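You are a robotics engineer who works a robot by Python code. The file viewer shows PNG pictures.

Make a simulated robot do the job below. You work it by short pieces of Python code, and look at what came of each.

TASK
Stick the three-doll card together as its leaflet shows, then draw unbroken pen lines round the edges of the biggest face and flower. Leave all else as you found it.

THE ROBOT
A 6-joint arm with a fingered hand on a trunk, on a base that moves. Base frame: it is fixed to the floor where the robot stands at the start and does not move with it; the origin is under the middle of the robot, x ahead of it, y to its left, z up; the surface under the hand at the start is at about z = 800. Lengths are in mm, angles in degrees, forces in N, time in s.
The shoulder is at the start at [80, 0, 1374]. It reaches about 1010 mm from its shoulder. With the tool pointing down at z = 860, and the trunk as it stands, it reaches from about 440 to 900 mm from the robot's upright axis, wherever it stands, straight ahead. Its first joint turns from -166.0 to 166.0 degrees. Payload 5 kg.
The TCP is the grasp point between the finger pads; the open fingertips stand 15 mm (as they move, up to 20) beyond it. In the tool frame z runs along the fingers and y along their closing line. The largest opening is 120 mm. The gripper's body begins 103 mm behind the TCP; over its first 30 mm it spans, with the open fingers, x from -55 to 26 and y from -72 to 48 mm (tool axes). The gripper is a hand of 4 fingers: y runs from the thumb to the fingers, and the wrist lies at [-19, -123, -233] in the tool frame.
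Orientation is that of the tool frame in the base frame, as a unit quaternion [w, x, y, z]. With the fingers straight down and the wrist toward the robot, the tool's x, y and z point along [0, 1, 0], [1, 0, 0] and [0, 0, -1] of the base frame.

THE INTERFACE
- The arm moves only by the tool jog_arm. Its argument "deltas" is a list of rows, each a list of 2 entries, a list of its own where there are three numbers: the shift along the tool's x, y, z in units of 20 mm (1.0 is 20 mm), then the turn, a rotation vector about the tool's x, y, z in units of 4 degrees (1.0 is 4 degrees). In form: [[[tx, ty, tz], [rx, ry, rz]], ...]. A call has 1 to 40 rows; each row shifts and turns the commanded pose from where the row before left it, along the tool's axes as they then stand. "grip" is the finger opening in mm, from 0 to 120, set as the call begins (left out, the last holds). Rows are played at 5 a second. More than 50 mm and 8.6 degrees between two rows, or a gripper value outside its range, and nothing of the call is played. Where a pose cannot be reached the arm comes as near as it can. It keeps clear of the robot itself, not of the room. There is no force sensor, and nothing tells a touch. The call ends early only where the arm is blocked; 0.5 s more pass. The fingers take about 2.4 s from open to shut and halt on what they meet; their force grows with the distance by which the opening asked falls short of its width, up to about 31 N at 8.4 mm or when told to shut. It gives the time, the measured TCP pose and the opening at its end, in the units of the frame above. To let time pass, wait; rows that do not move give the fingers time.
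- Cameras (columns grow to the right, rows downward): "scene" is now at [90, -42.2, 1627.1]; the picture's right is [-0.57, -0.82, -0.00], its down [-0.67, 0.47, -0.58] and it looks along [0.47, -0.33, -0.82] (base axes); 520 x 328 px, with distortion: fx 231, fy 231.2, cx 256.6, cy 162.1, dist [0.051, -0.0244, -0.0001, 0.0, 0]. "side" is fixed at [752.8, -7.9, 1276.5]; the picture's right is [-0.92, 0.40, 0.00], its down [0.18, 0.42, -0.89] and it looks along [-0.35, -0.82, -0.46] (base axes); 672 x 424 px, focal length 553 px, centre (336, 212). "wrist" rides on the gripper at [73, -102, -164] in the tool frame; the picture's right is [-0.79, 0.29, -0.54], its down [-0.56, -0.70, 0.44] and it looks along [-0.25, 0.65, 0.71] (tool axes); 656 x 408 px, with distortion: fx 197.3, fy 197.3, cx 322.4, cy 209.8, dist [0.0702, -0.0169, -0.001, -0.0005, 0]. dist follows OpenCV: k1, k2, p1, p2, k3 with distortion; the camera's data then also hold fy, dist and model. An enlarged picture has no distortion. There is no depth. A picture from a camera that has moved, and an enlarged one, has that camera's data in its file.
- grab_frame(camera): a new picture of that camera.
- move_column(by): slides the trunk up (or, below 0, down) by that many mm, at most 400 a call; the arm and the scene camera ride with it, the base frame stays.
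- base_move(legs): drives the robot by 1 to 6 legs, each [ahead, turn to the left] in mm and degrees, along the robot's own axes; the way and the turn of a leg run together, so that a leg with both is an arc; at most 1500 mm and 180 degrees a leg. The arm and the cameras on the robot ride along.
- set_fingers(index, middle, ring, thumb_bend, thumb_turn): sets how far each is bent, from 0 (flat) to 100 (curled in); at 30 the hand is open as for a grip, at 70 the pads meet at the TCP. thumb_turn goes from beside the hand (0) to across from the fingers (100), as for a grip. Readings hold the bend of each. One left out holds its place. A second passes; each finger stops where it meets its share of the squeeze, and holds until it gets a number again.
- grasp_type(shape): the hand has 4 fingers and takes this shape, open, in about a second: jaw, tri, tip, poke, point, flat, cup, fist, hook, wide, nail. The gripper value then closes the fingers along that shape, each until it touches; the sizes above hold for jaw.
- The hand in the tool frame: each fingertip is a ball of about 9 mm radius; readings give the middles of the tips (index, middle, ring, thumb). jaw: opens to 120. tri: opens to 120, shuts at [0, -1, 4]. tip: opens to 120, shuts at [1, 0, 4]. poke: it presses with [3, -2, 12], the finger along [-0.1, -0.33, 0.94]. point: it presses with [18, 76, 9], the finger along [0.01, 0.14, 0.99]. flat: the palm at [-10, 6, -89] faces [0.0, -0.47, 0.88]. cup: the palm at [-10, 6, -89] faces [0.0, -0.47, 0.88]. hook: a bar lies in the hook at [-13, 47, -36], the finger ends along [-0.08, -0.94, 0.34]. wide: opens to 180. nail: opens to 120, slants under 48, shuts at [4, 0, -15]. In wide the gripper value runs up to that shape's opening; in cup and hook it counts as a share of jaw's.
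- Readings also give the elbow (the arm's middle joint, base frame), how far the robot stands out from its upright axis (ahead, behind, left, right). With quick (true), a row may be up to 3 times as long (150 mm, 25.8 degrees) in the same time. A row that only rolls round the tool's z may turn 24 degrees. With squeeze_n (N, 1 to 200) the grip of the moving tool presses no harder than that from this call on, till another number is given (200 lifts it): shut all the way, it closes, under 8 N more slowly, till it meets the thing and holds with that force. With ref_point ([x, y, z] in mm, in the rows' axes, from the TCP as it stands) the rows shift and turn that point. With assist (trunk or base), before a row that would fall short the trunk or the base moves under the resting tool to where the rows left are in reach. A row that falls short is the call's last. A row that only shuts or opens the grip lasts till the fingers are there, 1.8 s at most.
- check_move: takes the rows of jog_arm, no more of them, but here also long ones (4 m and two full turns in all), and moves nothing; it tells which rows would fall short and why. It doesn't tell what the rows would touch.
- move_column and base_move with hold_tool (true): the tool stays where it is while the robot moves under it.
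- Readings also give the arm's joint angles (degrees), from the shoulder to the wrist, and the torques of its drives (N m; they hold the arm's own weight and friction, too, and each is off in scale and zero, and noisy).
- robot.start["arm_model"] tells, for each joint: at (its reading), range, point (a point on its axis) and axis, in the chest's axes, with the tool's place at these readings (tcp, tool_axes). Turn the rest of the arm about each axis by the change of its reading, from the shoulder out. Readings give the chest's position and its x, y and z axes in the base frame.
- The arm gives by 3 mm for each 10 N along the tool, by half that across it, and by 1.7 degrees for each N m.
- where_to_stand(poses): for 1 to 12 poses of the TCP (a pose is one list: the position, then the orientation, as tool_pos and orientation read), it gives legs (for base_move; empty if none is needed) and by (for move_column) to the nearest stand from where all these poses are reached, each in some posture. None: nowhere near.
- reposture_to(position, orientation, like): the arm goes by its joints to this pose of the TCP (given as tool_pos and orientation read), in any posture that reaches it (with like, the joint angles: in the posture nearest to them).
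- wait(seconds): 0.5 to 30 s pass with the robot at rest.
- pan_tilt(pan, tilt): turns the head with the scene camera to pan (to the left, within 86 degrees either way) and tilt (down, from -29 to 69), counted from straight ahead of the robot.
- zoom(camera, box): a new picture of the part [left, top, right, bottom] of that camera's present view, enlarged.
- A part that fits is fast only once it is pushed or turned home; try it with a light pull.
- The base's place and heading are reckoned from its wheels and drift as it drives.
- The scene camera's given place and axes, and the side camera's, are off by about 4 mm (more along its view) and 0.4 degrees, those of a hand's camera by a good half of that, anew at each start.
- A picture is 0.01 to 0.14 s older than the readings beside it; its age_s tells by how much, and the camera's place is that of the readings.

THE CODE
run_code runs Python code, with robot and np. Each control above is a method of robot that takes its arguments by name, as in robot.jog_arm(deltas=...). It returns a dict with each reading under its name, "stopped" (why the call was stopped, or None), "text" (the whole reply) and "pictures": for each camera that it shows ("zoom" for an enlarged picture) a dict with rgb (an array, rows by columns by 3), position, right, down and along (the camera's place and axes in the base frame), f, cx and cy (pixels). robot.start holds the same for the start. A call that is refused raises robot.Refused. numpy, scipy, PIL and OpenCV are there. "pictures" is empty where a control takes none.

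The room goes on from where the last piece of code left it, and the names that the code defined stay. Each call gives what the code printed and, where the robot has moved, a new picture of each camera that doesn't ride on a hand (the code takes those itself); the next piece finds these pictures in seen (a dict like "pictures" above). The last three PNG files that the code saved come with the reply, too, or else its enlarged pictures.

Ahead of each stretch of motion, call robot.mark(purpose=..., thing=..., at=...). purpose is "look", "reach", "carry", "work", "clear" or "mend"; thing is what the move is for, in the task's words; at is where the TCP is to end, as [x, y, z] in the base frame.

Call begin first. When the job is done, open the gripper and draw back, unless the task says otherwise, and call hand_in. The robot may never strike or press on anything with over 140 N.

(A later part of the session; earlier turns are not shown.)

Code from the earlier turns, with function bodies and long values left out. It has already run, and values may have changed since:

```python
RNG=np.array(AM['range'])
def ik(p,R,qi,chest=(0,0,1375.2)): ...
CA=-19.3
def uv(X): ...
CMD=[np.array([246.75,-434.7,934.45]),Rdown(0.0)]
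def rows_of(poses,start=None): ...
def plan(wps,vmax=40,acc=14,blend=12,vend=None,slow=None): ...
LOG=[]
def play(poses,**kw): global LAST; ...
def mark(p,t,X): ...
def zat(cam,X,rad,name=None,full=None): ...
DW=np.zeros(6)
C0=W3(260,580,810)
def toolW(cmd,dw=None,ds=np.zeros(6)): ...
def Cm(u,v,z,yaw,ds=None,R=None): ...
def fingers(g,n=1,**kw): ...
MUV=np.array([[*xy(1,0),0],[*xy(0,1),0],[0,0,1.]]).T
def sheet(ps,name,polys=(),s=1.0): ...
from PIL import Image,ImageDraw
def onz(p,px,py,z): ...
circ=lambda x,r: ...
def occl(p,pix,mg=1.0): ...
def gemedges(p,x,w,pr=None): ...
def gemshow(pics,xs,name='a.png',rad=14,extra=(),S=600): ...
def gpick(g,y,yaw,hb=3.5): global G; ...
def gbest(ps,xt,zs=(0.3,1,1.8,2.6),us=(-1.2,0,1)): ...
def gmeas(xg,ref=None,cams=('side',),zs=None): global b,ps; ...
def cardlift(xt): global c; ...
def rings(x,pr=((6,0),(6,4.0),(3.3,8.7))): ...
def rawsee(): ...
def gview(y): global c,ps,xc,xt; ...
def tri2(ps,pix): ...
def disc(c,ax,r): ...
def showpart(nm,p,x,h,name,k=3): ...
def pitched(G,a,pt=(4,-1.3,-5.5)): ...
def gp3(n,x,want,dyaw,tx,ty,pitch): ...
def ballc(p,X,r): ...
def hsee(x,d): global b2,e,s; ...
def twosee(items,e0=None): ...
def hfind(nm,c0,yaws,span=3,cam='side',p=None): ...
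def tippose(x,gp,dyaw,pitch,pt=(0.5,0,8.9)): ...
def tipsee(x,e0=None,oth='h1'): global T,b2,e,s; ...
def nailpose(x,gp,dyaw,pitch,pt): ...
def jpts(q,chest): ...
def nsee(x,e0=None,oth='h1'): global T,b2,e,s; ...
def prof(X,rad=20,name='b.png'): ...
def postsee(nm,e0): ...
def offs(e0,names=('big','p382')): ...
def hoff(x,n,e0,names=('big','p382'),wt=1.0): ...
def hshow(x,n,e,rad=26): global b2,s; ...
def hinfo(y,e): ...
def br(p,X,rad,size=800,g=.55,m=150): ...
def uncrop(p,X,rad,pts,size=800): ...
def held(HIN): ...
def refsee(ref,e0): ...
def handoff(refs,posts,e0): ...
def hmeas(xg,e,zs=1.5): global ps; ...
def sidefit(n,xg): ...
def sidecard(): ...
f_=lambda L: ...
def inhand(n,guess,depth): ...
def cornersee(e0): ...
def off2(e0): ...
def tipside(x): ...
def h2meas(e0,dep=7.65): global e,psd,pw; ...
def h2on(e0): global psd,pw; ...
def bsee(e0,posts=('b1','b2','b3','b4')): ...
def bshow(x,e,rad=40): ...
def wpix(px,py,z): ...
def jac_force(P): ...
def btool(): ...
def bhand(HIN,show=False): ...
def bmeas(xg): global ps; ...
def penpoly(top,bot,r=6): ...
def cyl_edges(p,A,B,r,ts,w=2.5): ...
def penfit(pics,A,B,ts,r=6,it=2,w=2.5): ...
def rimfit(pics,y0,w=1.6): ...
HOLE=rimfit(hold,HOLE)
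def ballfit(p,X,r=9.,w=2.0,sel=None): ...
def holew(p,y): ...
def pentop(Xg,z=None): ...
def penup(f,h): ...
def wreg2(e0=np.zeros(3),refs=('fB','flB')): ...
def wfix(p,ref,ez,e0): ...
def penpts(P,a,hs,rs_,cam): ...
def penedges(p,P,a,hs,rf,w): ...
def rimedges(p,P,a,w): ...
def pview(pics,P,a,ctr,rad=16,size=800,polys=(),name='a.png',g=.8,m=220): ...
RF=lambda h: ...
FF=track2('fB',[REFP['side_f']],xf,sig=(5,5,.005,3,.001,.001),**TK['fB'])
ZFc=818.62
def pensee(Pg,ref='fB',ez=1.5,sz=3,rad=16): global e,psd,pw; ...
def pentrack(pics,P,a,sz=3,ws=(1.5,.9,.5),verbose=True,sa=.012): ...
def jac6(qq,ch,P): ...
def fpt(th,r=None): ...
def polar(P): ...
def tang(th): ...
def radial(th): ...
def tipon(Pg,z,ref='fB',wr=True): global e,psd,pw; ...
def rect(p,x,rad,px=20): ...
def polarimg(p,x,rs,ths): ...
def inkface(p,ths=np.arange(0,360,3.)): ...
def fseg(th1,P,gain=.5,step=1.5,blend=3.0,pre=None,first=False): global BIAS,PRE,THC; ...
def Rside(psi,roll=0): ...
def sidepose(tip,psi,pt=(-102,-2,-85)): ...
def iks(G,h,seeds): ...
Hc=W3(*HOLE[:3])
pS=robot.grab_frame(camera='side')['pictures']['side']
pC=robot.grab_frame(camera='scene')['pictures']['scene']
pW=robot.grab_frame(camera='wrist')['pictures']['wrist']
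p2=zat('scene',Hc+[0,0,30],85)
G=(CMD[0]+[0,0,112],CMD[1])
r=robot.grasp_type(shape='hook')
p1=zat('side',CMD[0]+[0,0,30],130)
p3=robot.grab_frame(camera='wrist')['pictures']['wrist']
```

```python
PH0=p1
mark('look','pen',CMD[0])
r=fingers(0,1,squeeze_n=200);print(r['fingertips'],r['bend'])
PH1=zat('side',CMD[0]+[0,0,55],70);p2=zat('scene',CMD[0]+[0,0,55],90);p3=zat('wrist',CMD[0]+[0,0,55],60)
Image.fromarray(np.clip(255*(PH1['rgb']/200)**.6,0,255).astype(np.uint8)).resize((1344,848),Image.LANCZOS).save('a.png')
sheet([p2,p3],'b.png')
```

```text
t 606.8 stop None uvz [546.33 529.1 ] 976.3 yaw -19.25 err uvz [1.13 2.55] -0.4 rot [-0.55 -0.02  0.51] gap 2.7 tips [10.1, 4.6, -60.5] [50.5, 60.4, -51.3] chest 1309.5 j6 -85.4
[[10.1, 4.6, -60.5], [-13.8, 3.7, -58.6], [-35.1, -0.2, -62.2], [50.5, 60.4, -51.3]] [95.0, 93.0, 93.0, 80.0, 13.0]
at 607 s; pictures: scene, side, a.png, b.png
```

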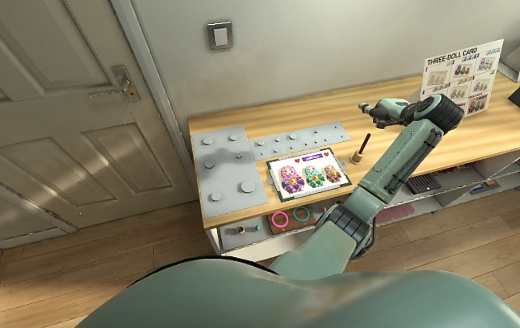

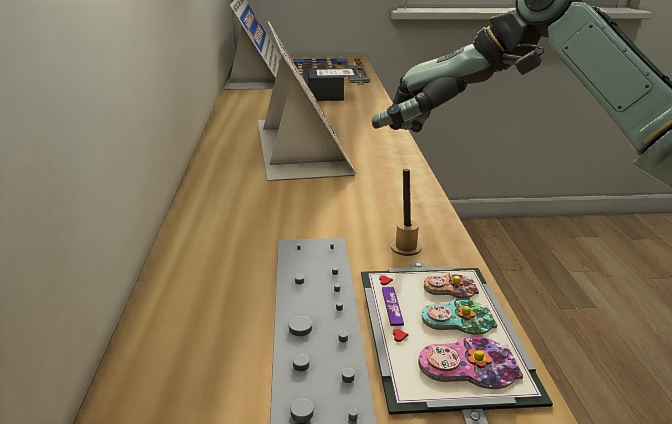

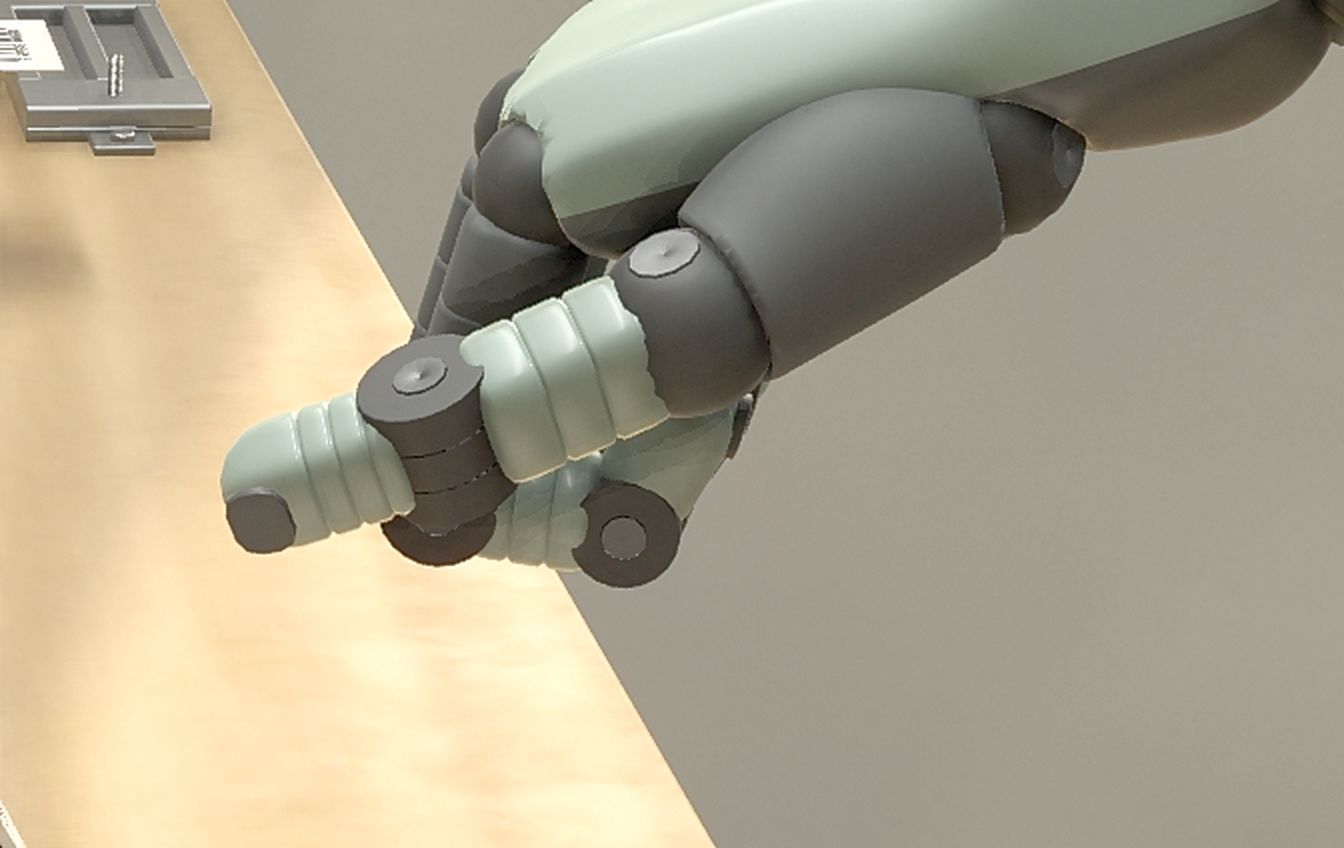

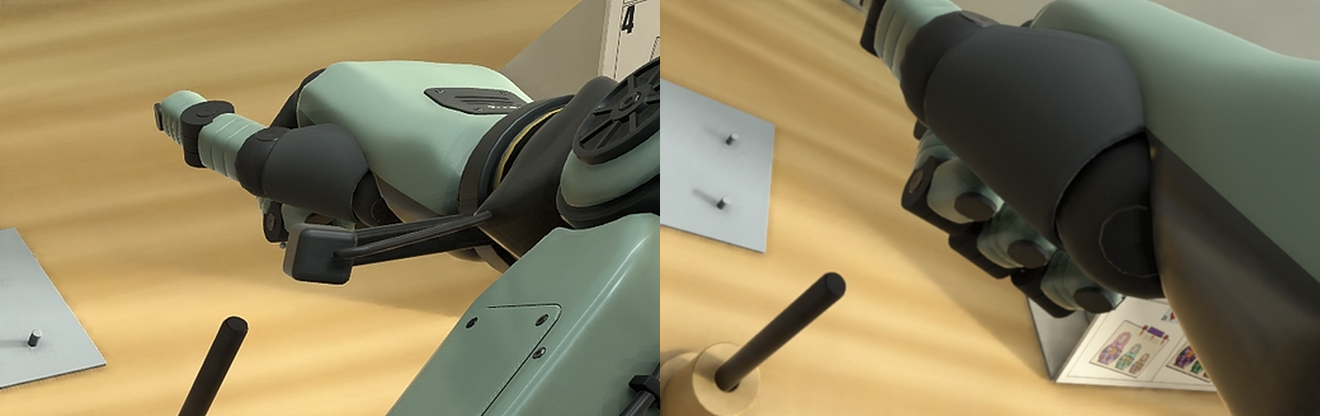

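```python
r=robot.set_fingers(index=100,middle=100,ring=100);LAST=r;print(r['fingertips'],r['bend'],r['time'])
PN=np.array([0,-.47,.88]);PN/=np.linalg.norm(PN);PP=np.array([-10,6,-89.]);PT=np.array([0,PN[2],-PN[1]])
for t in r['fingertips']:print('height',((t-PP)@PN).round(1),'along',((t-PP)@PT).round(1))
PH2=zat('side',CMD[0]+[0,0,55],70);p2=zat('scene',CMD[0]+[0,0,55],90);p3=zat('wrist',CMD[0]+[0,0,55],60)
Image.fromarray(np.clip(255*(p3['rgb']/200)**.6,0,255).astype(np.uint8)).resize((1312,816),Image.LANCZOS).save('a.png')
sheet([PH2,p2],'b.png')
seen_=set()
for c0,c1,l in LOG:
    k=(l.get('shape'),tuple(np.round(np.array(l['bend'])/4)))
    if k not in seen_ and max(l['bend'][:3])>80:seen_.add(k);print(l['shape'],l['bend'],l['fingertips'])
```

```text
[[8.1, -6.1, -67.5], [-12.3, -8.9, -67.7], [-32.8, -11.6, -74.1], [49.1, 62.1, -51.8]] [100.0, 100.0, 100.0, 82.0, 13.0] 607.8
height 24.7 along -0.5
height 25.8 along -3.1
height 21.4 along -8.5
height 6.4 along 67.0
nail [48.0, 93.0, 95.0, 48.0, 100.0] [[0.0, 42.5, 1.7], [-12.0, -4.3, -56.1], [-32.4, -8.7, -65.8], [-3.2, -44.1, -0.4]]
nail [75.0, 93.0, 95.0, 54.0, 100.0] [[6.2, 6.0, -13.9], [-12.0, -4.3, -56.1], [-32.4, -8.7, -65.8], [3.4, -8.9, -15.8]]
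nail [72.0, 93.0, 95.0, 48.0, 100.0] [[3.8, 21.3, -15.0], [-11.4, -4.1, -56.0], [-33.0, -8.3, -65.5], [2.9, -21.8, -16.1]]
nail [66.0, 93.0, 95.0, 46.0, 100.0] [[2.3, 31.2, -13.9], [-11.4, -4.1, -56.0], [-33.0, -8.3, -65.5], [3.1, -31.2, -16.0]]
nail [57.0, 93.0, 95.0, 40.0, 100.0] [[0.8, 37.4, -9.3], [-11.4, -4.1, -56.0], [-33.0, -8.3, -65.5], [1.1, -37.7, -9.7]]
nail [49.0, 93.0, 95.0, 45.0, 100.0] [[0.0, 42.0, 0.0], [-11.4, -4.1, -56.0], [-33.0, -8.3, -65.5], [0.8, -43.3, -1.7]]
nail [53.0, 93.0, 95.0, 42.0, 100.0] [[-0.1, 40.4, -4.4], [-12.3, -3.9, -56.6], [-32.3, -7.8, -65.2], [-0.6, -39.8, -6.3]]
nail [62.0, 96.0, 98.0, 42.0, 100.0] [[1.8, 34.0, -13.3], [-12.4, -4.5, -61.0], [-33.3, -7.6, -70.1], [2.2, -35.3, -13.6]]
nail [62.0, 100.0, 100.0, 43.0, 100.0] [[1.8, 34.0, -13.3], [-10.8, -2.7, -69.3], [-33.8, -5.5, -78.1], [2.2, -35.3, -13.6]]
nail [65.0, 94.0, 96.0, 43.0, 100.0] [[1.8, 31.7, -14.1], [-12.1, -4.5, -57.0], [-33.3, -7.4, -66.3], [2.2, -32.5, -16.1]]
nail [68.0, 97.0, 99.0, 48.0, 100.0] [[2.4, 29.8, -13.2], [-11.4, -4.4, -63.1], [-32.5, -8.1, -71.7], [2.6, -30.4, -16.2]]
nail [68.0, 100.0, 100.0, 48.0, 100.0] [[2.4, 29.8, -13.2], [-11.9, -3.1, -68.9], [-32.7, -4.6, -77.4], [2.6, -30.4, -16.2]]
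nail [64.0, 93.0, 95.0, 44.0, 100.0] [[1.6, 31.2, -13.6], [-11.0, -4.1, -55.0], [-32.9, -7.5, -66.3], [2.5, -33.5, -16.2]]
nail [71.0, 99.0, 100.0, 48.0, 100.0] [[3.4, 23.5, -14.5], [-10.4, -3.4, -65.9], [-32.4, -6.9, -73.7], [3.4, -26.2, -16.6]]
nail [59.0, 93.0, 95.0, 42.0, 100.0] [[2.0, 35.4, -11.1], [-11.0, -4.9, -56.0], [-32.9, -7.7, -65.8], [1.0, -36.7, -12.2]]
nail [68.0, 96.0, 98.0, 48.0, 100.0] [[3.9, 28.1, -14.7], [-10.3, -4.8, -61.0], [-32.4, -8.4, -71.2], [3.3, -30.4, -15.7]]
nail [71.0, 97.0, 99.0, 48.0, 100.0] [[2.9, 24.3, -13.4], [-11.0, -5.0, -62.6], [-33.6, -8.6, -71.2], [2.8, -27.2, -15.8]]
nail [76.0, 93.0, 95.0, 53.0, 100.0] [[5.7, 5.9, -13.9], [-10.7, -3.6, -55.5], [-32.9, -7.8, -66.0], [3.1, -9.4, -16.2]]
nail [69.0, 93.0, 95.0, 48.0, 100.0] [[3.7, 27.9, -13.6], [-11.2, -4.3, -56.1], [-33.1, -7.3, -65.6], [3.1, -28.9, -16.9]]
nail [71.0, 96.0, 97.0, 48.0, 100.0] [[3.4, 24.5, -14.8], [-10.8, -4.2, -61.4], [-33.6, -8.2, -69.7], [2.7, -26.9, -15.9]]
nail [75.0, 97.0, 98.0, 49.0, 100.0] [[4.6, 8.4, -13.9], [-10.6, -3.6, -62.5], [-33.5, -8.4, -71.7], [3.1, -11.3, -17.5]]
nail [76.0, 99.0, 100.0, 50.0, 100.0] [[5.2, 7.1, -15.0], [-11.0, -3.2, -66.7], [-33.5, -5.9, -76.4], [3.5, -12.9, -16.1]]
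nail [76.0, 98.0, 100.0, 49.0, 100.0] [[6.3, 6.7, -13.4], [-11.5, -3.8, -64.7], [-33.4, -5.3, -74.2], [3.2, -13.5, -17.2]]
nail [76.0, 95.0, 97.0, 54.0, 100.0] [[6.2, 6.0, -13.6], [-11.3, -4.6, -59.6], [-32.8, -7.5, -68.9], [3.3, -9.0, -17.1]]
nail [76.0, 100.0, 100.0, 54.0, 100.0] [[5.8, 6.4, -14.5], [-10.7, -2.9, -66.1], [-33.2, -6.3, -76.2], [3.3, -9.0, -17.1]]
nail [76.0, 100.0, 100.0, 53.0, 100.0] [[6.2, 5.1, -14.9], [-10.7, -2.9, -66.1], [-33.2, -6.3, -76.2], [3.6, -8.8, -17.0]]
nail [75.0, 93.0, 95.0, 50.0, 100.0] [[6.0, 8.9, -14.8], [-12.2, -4.7, -55.5], [-33.4, -7.7, -65.9], [3.7, -11.9, -17.4]]
nail [76.0, 98.0, 100.0, 53.0, 100.0] [[6.2, 5.0, -15.8], [-11.2, -4.1, -63.6], [-33.4, -7.1, -73.7], [2.6, -8.5, -16.7]]
tip [61.0, 93.0, 95.0, 63.0, 100.0] [[2.3, 20.1, 5.2], [-11.8, -4.5, -56.6], [-33.0, -7.8, -66.1], [0.6, -21.9, 4.0]]
tip [61.0, 93.0, 95.0, 61.0, 100.0] [[2.3, 20.1, 5.2], [-11.8, -4.5, -56.6], [-33.0, -7.8, -66.1], [0.3, -22.8, 2.2]]
nail [76.0, 95.0, 97.0, 53.0, 100.0] [[6.3, 5.8, -14.6], [-11.5, -3.6, -60.1], [-32.9, -8.3, -68.7], [2.4, -8.6, -16.9]]
tri [61.0, 61.0, 95.0, 62.0, 100.0] [[11.2, 22.5, 5.2], [-11.5, 20.9, 4.5], [-33.4, -8.2, -65.4], [-0.3, -22.5, 4.5]]
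tri [69.0, 70.0, 99.0, 70.0, 100.0] [[10.7, 8.0, 5.3], [-10.8, 8.9, 4.9], [-32.7, -8.3, -72.6], [1.0, -9.5, 2.9]]
tri [70.0, 70.0, 100.0, 70.0, 100.0] [[11.9, 9.8, 4.0], [-12.1, 10.4, 4.8], [-32.2, -4.5, -78.0], [0.8, -7.6, 2.2]]
tri [70.0, 69.0, 100.0, 72.0, 100.0] [[12.3, 8.7, 4.1], [-10.6, 10.0, 5.5], [-32.2, -4.5, -78.0], [2.3, -5.3, 2.4]]
tri [54.0, 54.0, 95.0, 55.0, 100.0] [[12.4, 33.3, 5.6], [-10.9, 33.2, 4.6], [-33.2, -7.8, -64.8], [-0.7, -33.8, 4.9]]
tri [47.0, 47.0, 95.0, 48.0, 100.0] [[12.5, 44.1, 5.2], [-11.5, 43.1, 4.4], [-33.2, -7.8, -64.8], [-0.7, -44.1, 3.7]]
hook [95.0, 93.0, 93.0, 80.0, 13.0] [[10.1, 4.6, -60.5], [-13.8, 3.7, -58.6], [-35.1, -0.2, -62.2], [50.5, 60.4, -51.3]]
at 608 s; pictures: scene, side, a.png, b.png
```

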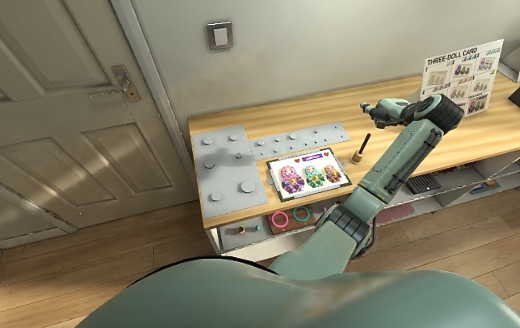

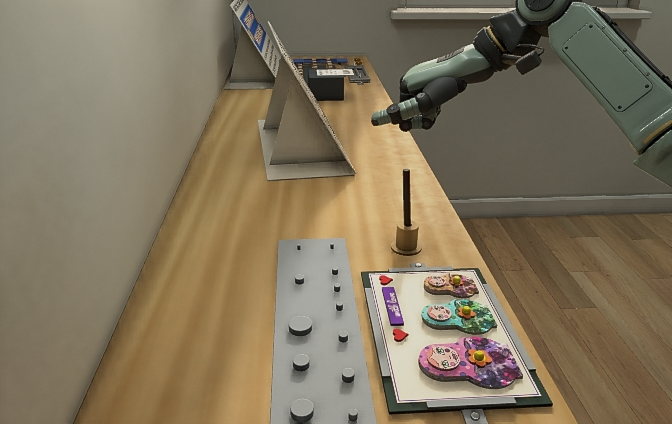

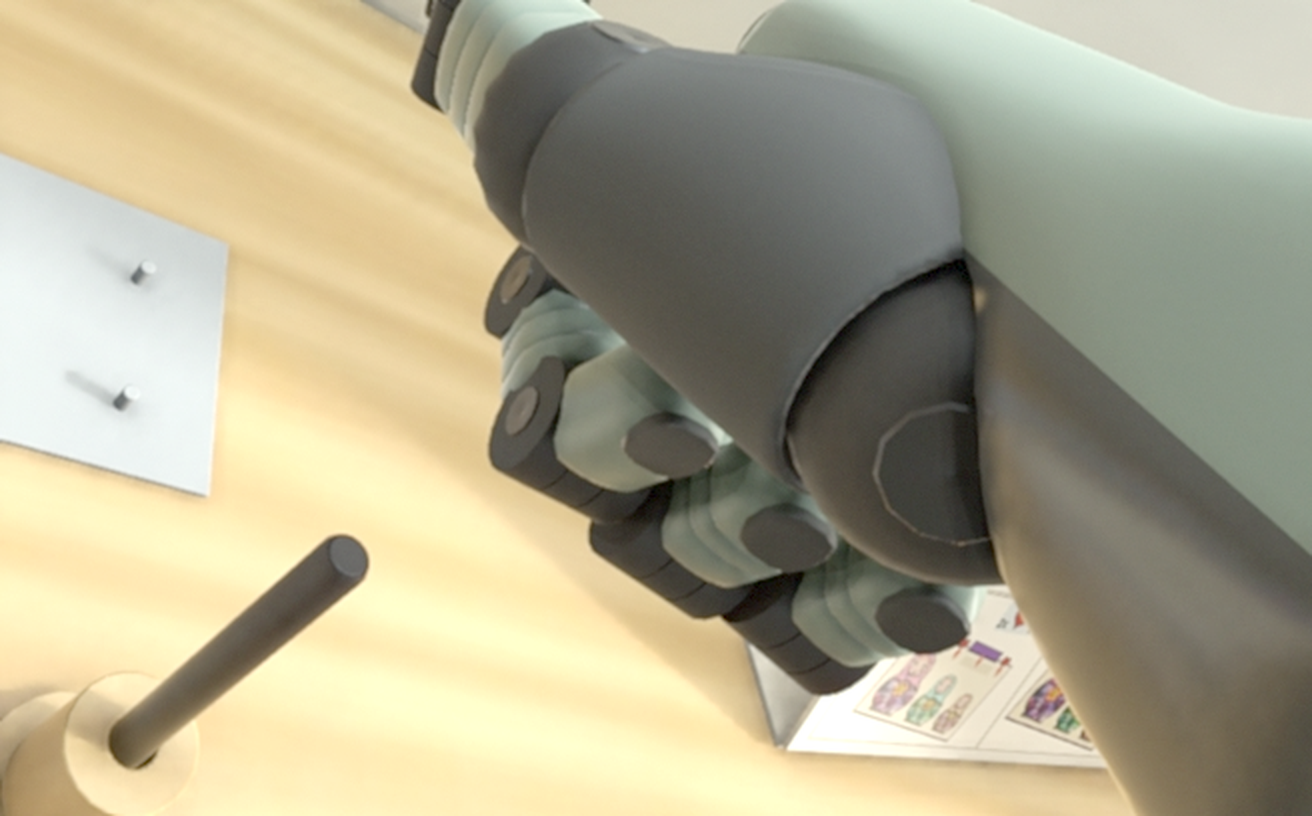

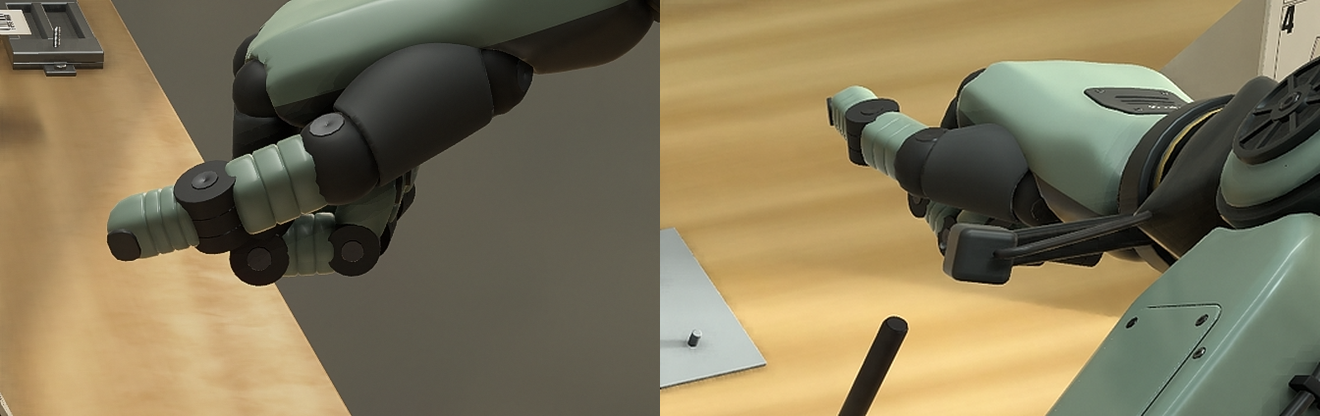

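```python
r=robot.set_fingers(index=30,middle=30,ring=30,thumb_bend=100,thumb_turn=100);LAST=r;print(r['fingertips'],r['bend'],r['time'])
for t in r['fingertips']:print('height',((t-PP)@PN).round(1),'along',((t-PP)@PT).round(1))
PH3=zat('side',CMD[0]+[0,0,55],80);p2=zat('scene',CMD[0]+[0,0,55],90);p3=zat('wrist',CMD[0]+[0,0,55],60)
Image.fromarray(np.clip(255*(PH3['rgb']/200)**.6,0,255).astype(np.uint8)).resize((1344,848),Image.LANCZOS).save('a.png')
sheet([p3,p2],'b.png')
r=robot.grab_frame(camera='side');print(r.get('fingertips'),r.get('bend'))
```

```text
[[9.7, 1.0, -41.7], [-12.9, 2.3, -36.1], [-34.3, -5.1, -42.8], [44.3, 47.5, -54.7]] [86.0, 83.0, 84.0, 100.0, 18.0] 609.1
height 44.1 along 17.9
height 48.4 along 21.7
height 46.0 along 12.0
height 10.7 along 52.8
None None
at 609 s; pictures: scene, side, a.png, b.png
```

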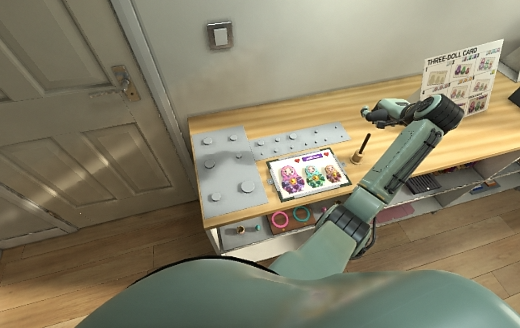

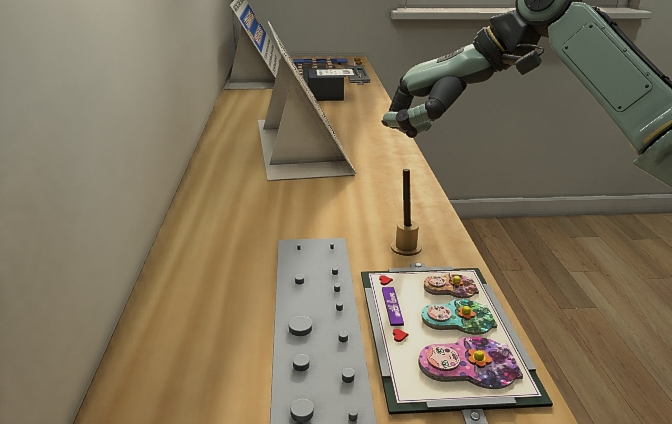

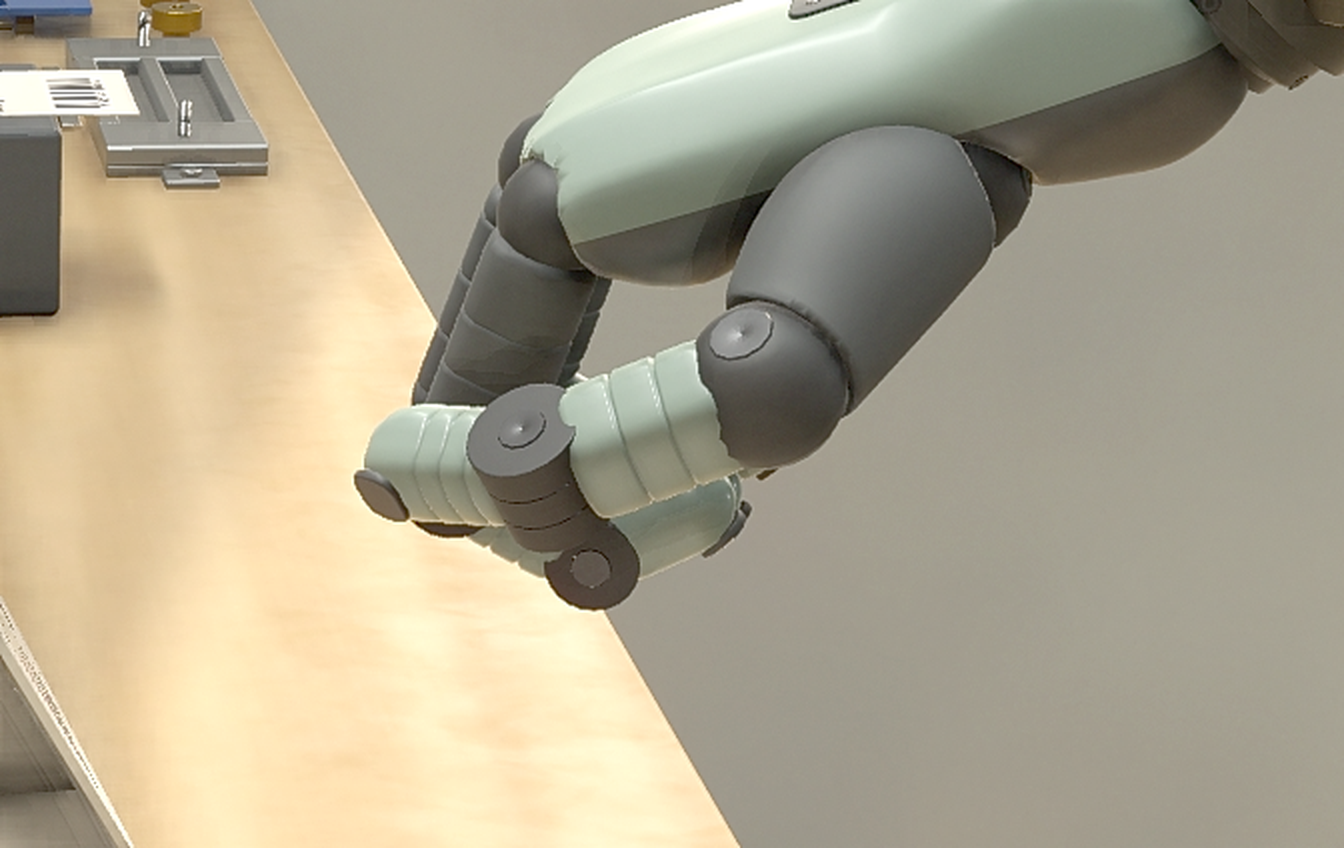

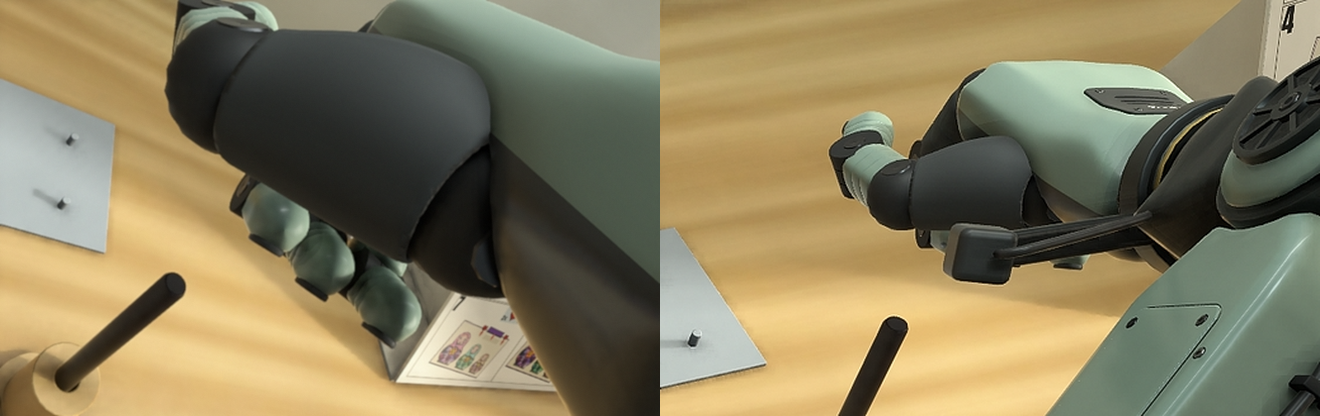

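```python
def hp(r):
    print('t',r['time'],r['bend'])
    for n,t in zip(['i','m','r','th'],r['fingertips']):print(' ',n,t,'height',((t-PP)@PN).round(1),'along',((t-PP)@PT).round(1))
r=robot.wait(seconds=1.5);LAST=r;hp(r)
PH3=zat('side',CMD[0]+[0,0,45],85);p2=zat('scene',CMD[0]+[0,0,55],90);p3=zat('wrist',CMD[0]+[0,0,55],60)
Image.fromarray(np.clip(255*(PH3['rgb']/200)**.6,0,255).astype(np.uint8)).resize((1344,848),Image.LANCZOS).save('a.png')
sheet([p3,p2],'b.png')
```

```text
t 610.6 [74.0, 48.0, 56.0, 100.0, 19.0]
  i [7.8, 13.8, -16.8] height 60.0 along 40.9
  m [-14.5, 46.8, -5.4] height 54.5 along 75.4
  r [-35.1, 35.6, -12.0] height 54.0 along 62.4
  th [43.9, 47.3, -53.1] height 12.2 along 53.3
at 611 s; pictures: scene, side, a.png, b.png
```

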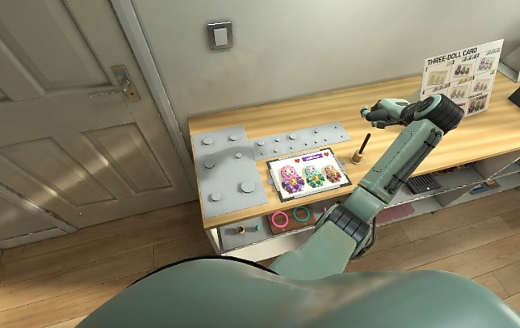

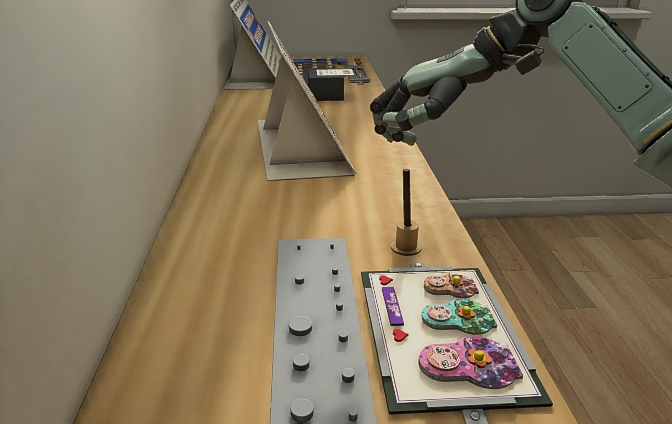

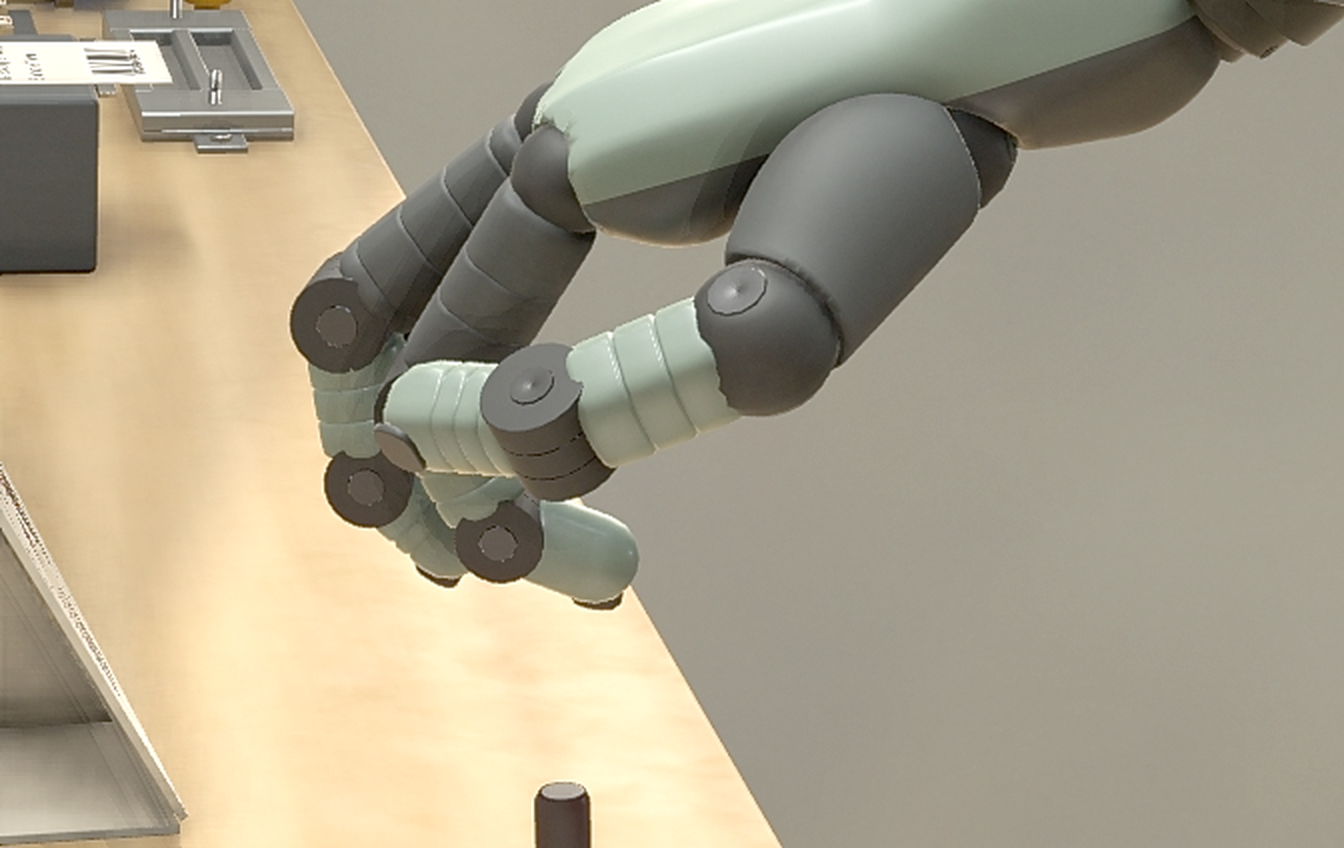

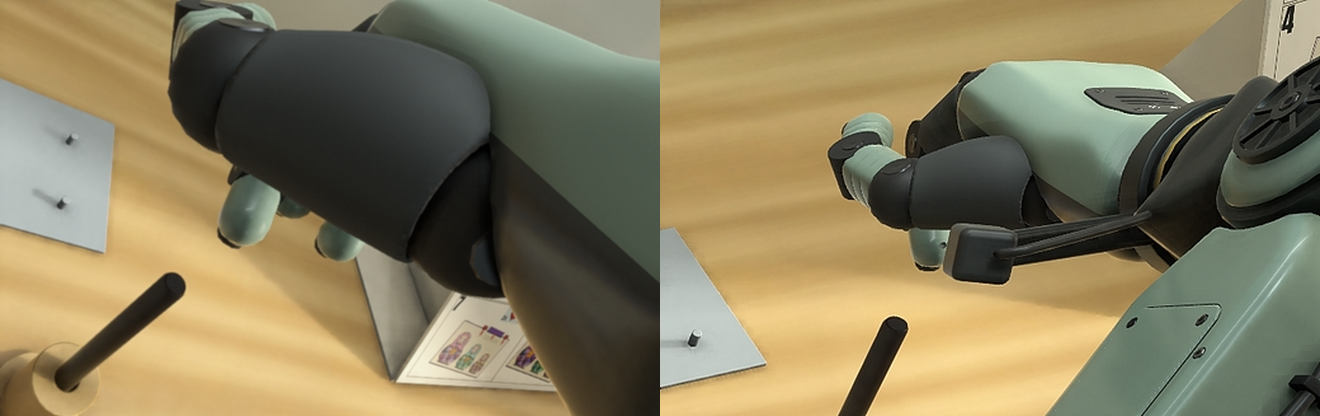

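```python
r=robot.grasp_type(shape='fist');LAST=r;hp(r);print(r['finger_gap'])
PH4=zat('side',CMD[0]+[0,0,55],75)
r=fingers(0,1);hp(r)
PH5=zat('side',CMD[0]+[0,0,55],75);p2=zat('scene',CMD[0]+[0,0,55],90);p3=zat('wrist',CMD[0]+[0,0,55],60)
T=toolW(CMD,None,np.r_[MUV@np.array([1.1,2.5,0]),0,0,0])
def tl(P):return T[0]+np.array(P)@T[1].T
palm=tl([PP+[36,0,0]+PT*40,PP+[36,0,0]-PT*50,PP+[-45,0,0]-PT*50,PP+[-45,0,0]+PT*40])
for p in (PH4,PH5):p['rgb']=np.clip(255*(p['rgb']/200)**.6,0,255).astype(np.uint8)
sheet([PH4,PH5,p3,p2],'a.png',polys=[(palm,'red')])
```

```text
t 612.2 [97.0, 99.0, 96.0, 88.0, 65.0]
  i [6.9, -8.0, -63.7] height 28.9 along -0.4
  m [-12.7, -8.8, -65.0] height 28.1 along -1.7
  r [-33.1, -13.0, -66.9] height 28.4 along -6.3
  th [25.2, 25.8, -22.9] height 49.0 along 48.6
0.3
t 612.8 stop None uvz [546.29 529.2 ] 976.2 yaw -19.25 err uvz [1.1  2.65] -0.5 rot [-0.55 -0.02  0.51] gap 0.3 tips [8.0, -6.6, -68.4] [24.8, 21.0, -22.5] chest 1309.5 j6 -85.4
t 612.8 [100.0, 100.0, 100.0, 84.0, 83.0]
  i [8.0, -6.6, -68.4] height 24.1 along -1.4
  m [-12.6, -8.7, -67.7] height 25.7 along -2.9
  r [-33.6, -11.7, -74.0] height 21.6 along -8.5
  th [24.8, 21.0, -22.5] height 51.6 along 44.6
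at 613 s; pictures: scene, side, a.png
```

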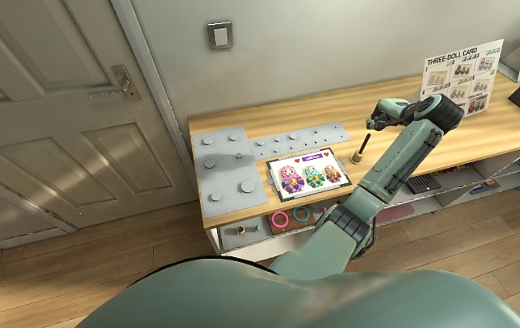

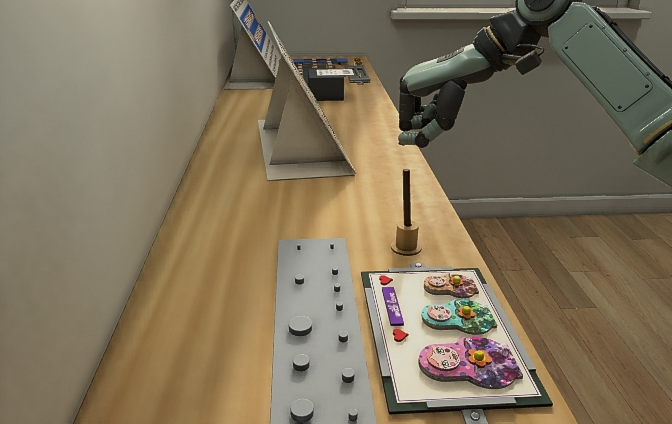

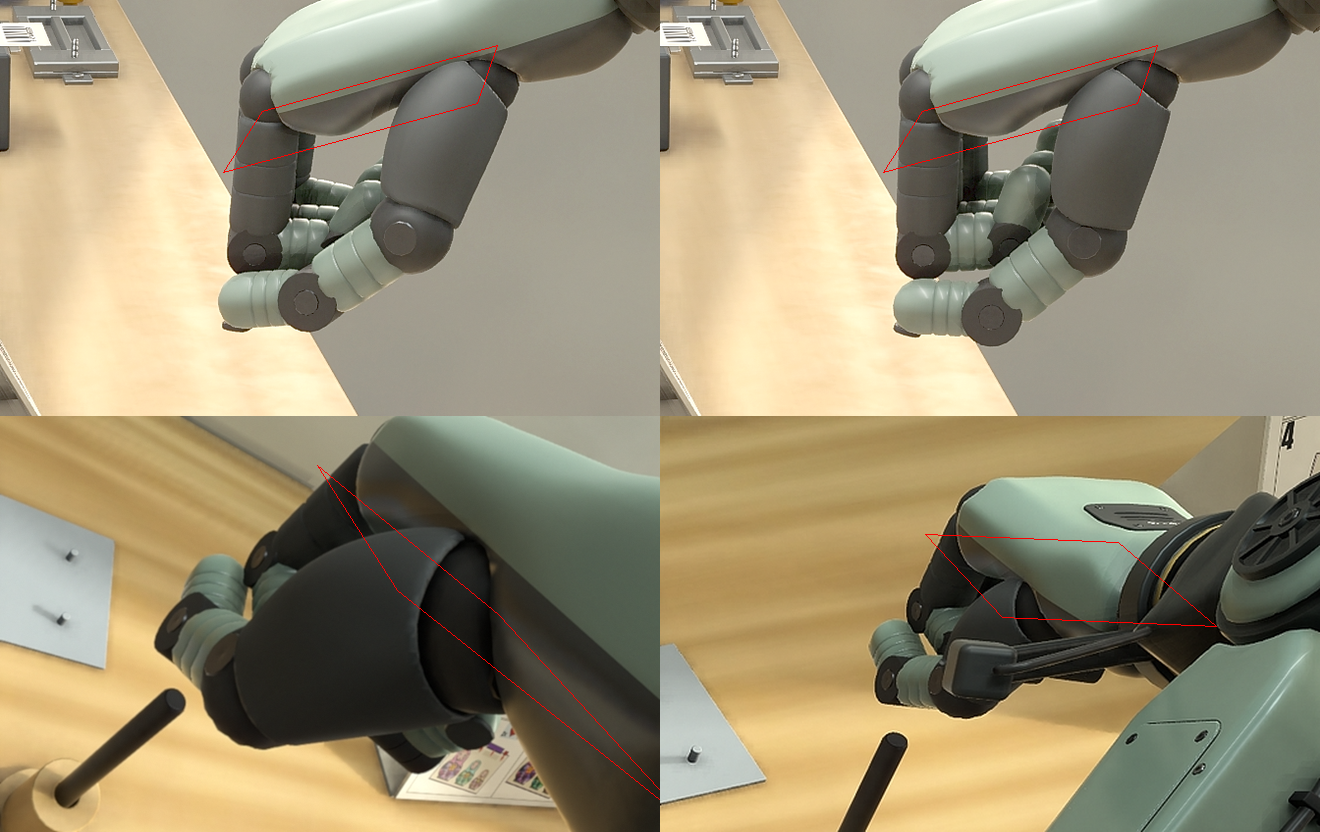

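```python
pa=zat('side',Hc+[0,0,45],70);pb=zat('scene',Hc+[0,0,45],90)
def penpt(al,h,x=-104):return PP*[0,1,1]+PT*al+PN*h+[x,0,0]
def SP(tip,psi,pt):
    R=Rside(psi);P=np.array(tip,float)-R@np.array(pt,float);return Cm(*uv(P),P[2],0,R=R)
def seg(a,b,n=8):return np.linspace(a,b,n)
HM=[]
for x_ in(8,-14,-36):HM+=[np.c_[seg([x_,40,-82],[x_,75,-45]),[11]*8],np.c_[seg([x_,75,-45],[x_,69,4]),[11]*8]]
HM+=[np.c_[seg([12,-45,-100],[5,-65,-45]),[18]*8],np.c_[seg([5,-65,-45],[0,-70,2]),[12]*8]]
HM+=[np.array([np.r_[PP*[0,1,1]+PT*al-PN*12+[x_,0,0],12] for al in np.arange(-150,36,8.) for x_ in np.arange(-48,20,8.)]),np.array([[73,-102,-164,25.]])]
HM=np.vstack(HM)
def clear(g):
    Q=g[0]+HM[:,:3]@g[1].T;d=np.hypot(np.linalg.norm(Q[:,:2]-Hc[:2],axis=1),np.clip(Q[:,2]-941,0,None))-5.9-HM[:,3];return d.min().round(1)
TIP0=np.r_[Hc[:2],804.3];PSI0=-25
G1=SP(TIP0+[0,0,95],PSI0,penpt(8,45));G2=SP(TIP0+[0,0,8],PSI0,penpt(2,32));G3=SP(TIP0,PSI0,penpt(-3.5,14))
pl=plan([G1,G2,G3],vmax=36,acc=12,blend=25,slow=(10,8));q=LAST['joint angles']
for g in pl:
    q,e_=ik(g[0],g[1],q,LAST['chest position']);print(uv(g[0]).round(),g[0][2].round(),q.round(),round(e_,1),clear(g))
print(RNG)
print(robot.check_move(deltas=rows_of(pl))['text'][:600])
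sheet([pa,pb],'a.png',polys=[(np.array([TIP0,TIP0+[0,0,136.8]]),'red')])
```

```text
[545. 527.] 977.0 [ 80.  43.   0.  80.  27. -86. -33.] 0.0 58.2
[545. 529.] 978.0 [ 81.  43.   0.  78.  30. -85. -31.] 0.0 60.2
[544. 532.] 980.0 [ 82.  44.   0.  77.  34. -84. -28.] 0.0 57.5
[544. 536.] 982.0 [ 83.  44.   0.  75.  38. -83. -25.] 0.0 54.7
[543. 540.] 984.0 [ 84.  44.   0.  73.  43. -81. -21.] 0.0 52.6
[542. 543.] 986.0 [ 85.  43.   0.  71.  47. -79. -18.] 0.0 51.3
[542. 547.] 988.0 [ 86.  43.   0.  69.  51. -77. -15.] 0.0 51.1
[541. 551.] 990.0 [ 87.  42.   0.  67.  56. -75. -12.] 0.0 51.9
[540. 555.] 992.0 [ 87.  42.   0.  66.  60. -73.  -9.] 0.0 53.8
[540. 559.] 995.0 [ 88.  41.   0.  65.  64. -70.  -7.] 0.0 56.7
[539. 562.] 997.0 [ 88.  40.   0.  63.  69. -67.  -4.] 0.0 60.5
[538. 566.] 999.0 [ 88.  38.   0.  63.  73. -65.  -1.] 0.0 64.2
[538. 570.] 1001.0 [ 87.  37.   0.  62.  77. -62.   1.] 0.0 65.0
[537. 574.] 1001.0 [ 87.  35.   0.  61.  82. -59.   3.] 0.0 54.1
[535. 579.] 992.0 [ 86.  34.   0.  59.  87. -55.   3.] 0.0 40.2
[533. 584.] 960.0 [ 85.  34.   0.  53.  92. -54.  -4.] 0.0 33.5
[530. 590.] 933.0 [ 85.  36.   0.  46.  96. -54. -11.] 0.0 25.7
[526. 596.] 917.0 [ 84.  37.   0.  41.  99. -54. -15.] 0.0 21.0
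[522. 602.] 912.0 [ 83.  37.   0.  40. 100. -53. -17.] 0.0 14.2
[519. 606.] 910.0 [ 83.  37.   0.  40. 101. -53. -17.] 0.0 9.2
[[-164.  164.]
 [ -66.  124.]
 [   0.    0.]
 [   2.  147.]
 [-164.  164.]
 [-115.  115.]
 [-172.  172.]]
every row is in reach
fingertips at the last pose, as now bent (base frame): [[333.0, -692.0, 919.0], [333.0, -689.0, 898.0], [327.0, -688.0, 877.0], [381.0, -714.0, 936.0]]
at 613 s; pictures: scene, side, a.png
```

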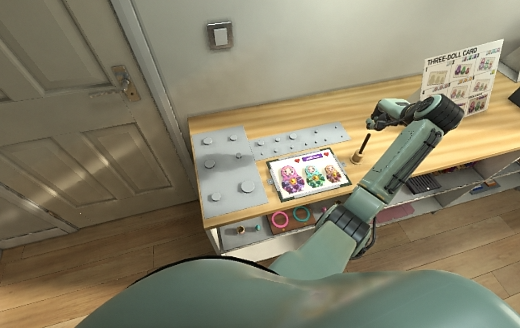

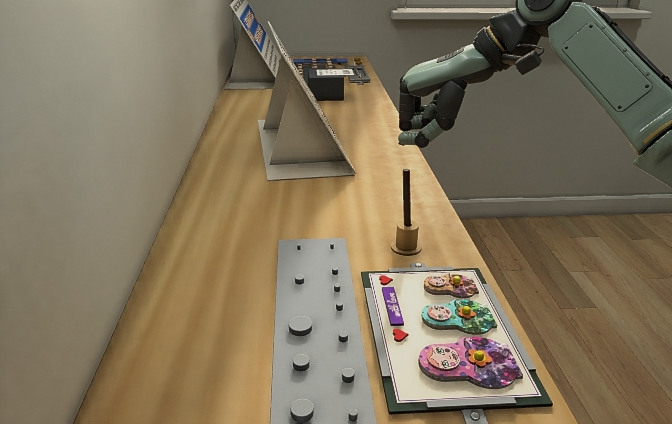

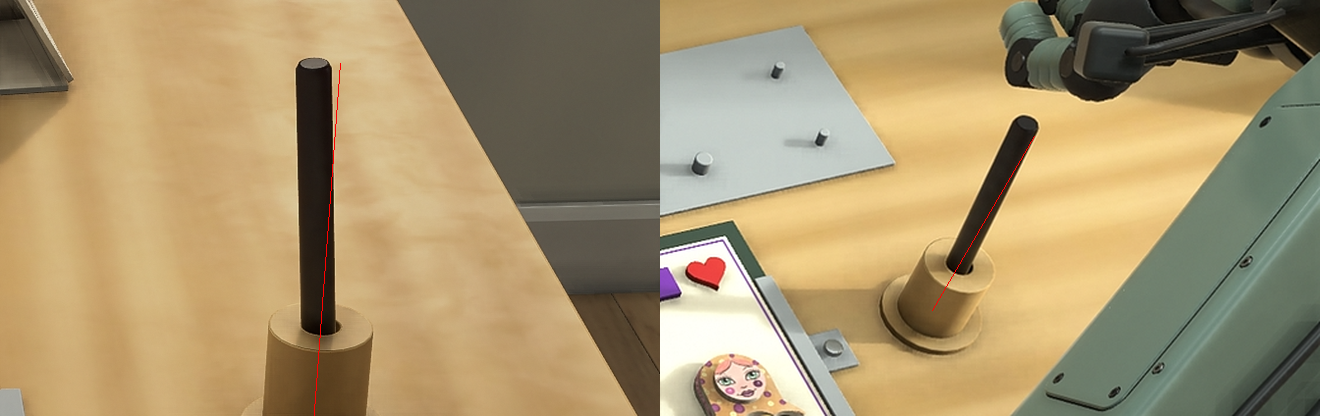

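```python
TOPg=np.r_[Hc[:2],941]+MUV@np.array([0,8,0])
pa=zat('side',TOPg,16);pb=zat('scene',TOPg,16)
Image.fromarray(np.hstack([br(pa,TOPg,16,700,m=200),br(pb,TOPg,16,700,m=200)])).save('a.png')
```

```text
at 613 s; pictures: a.png
```

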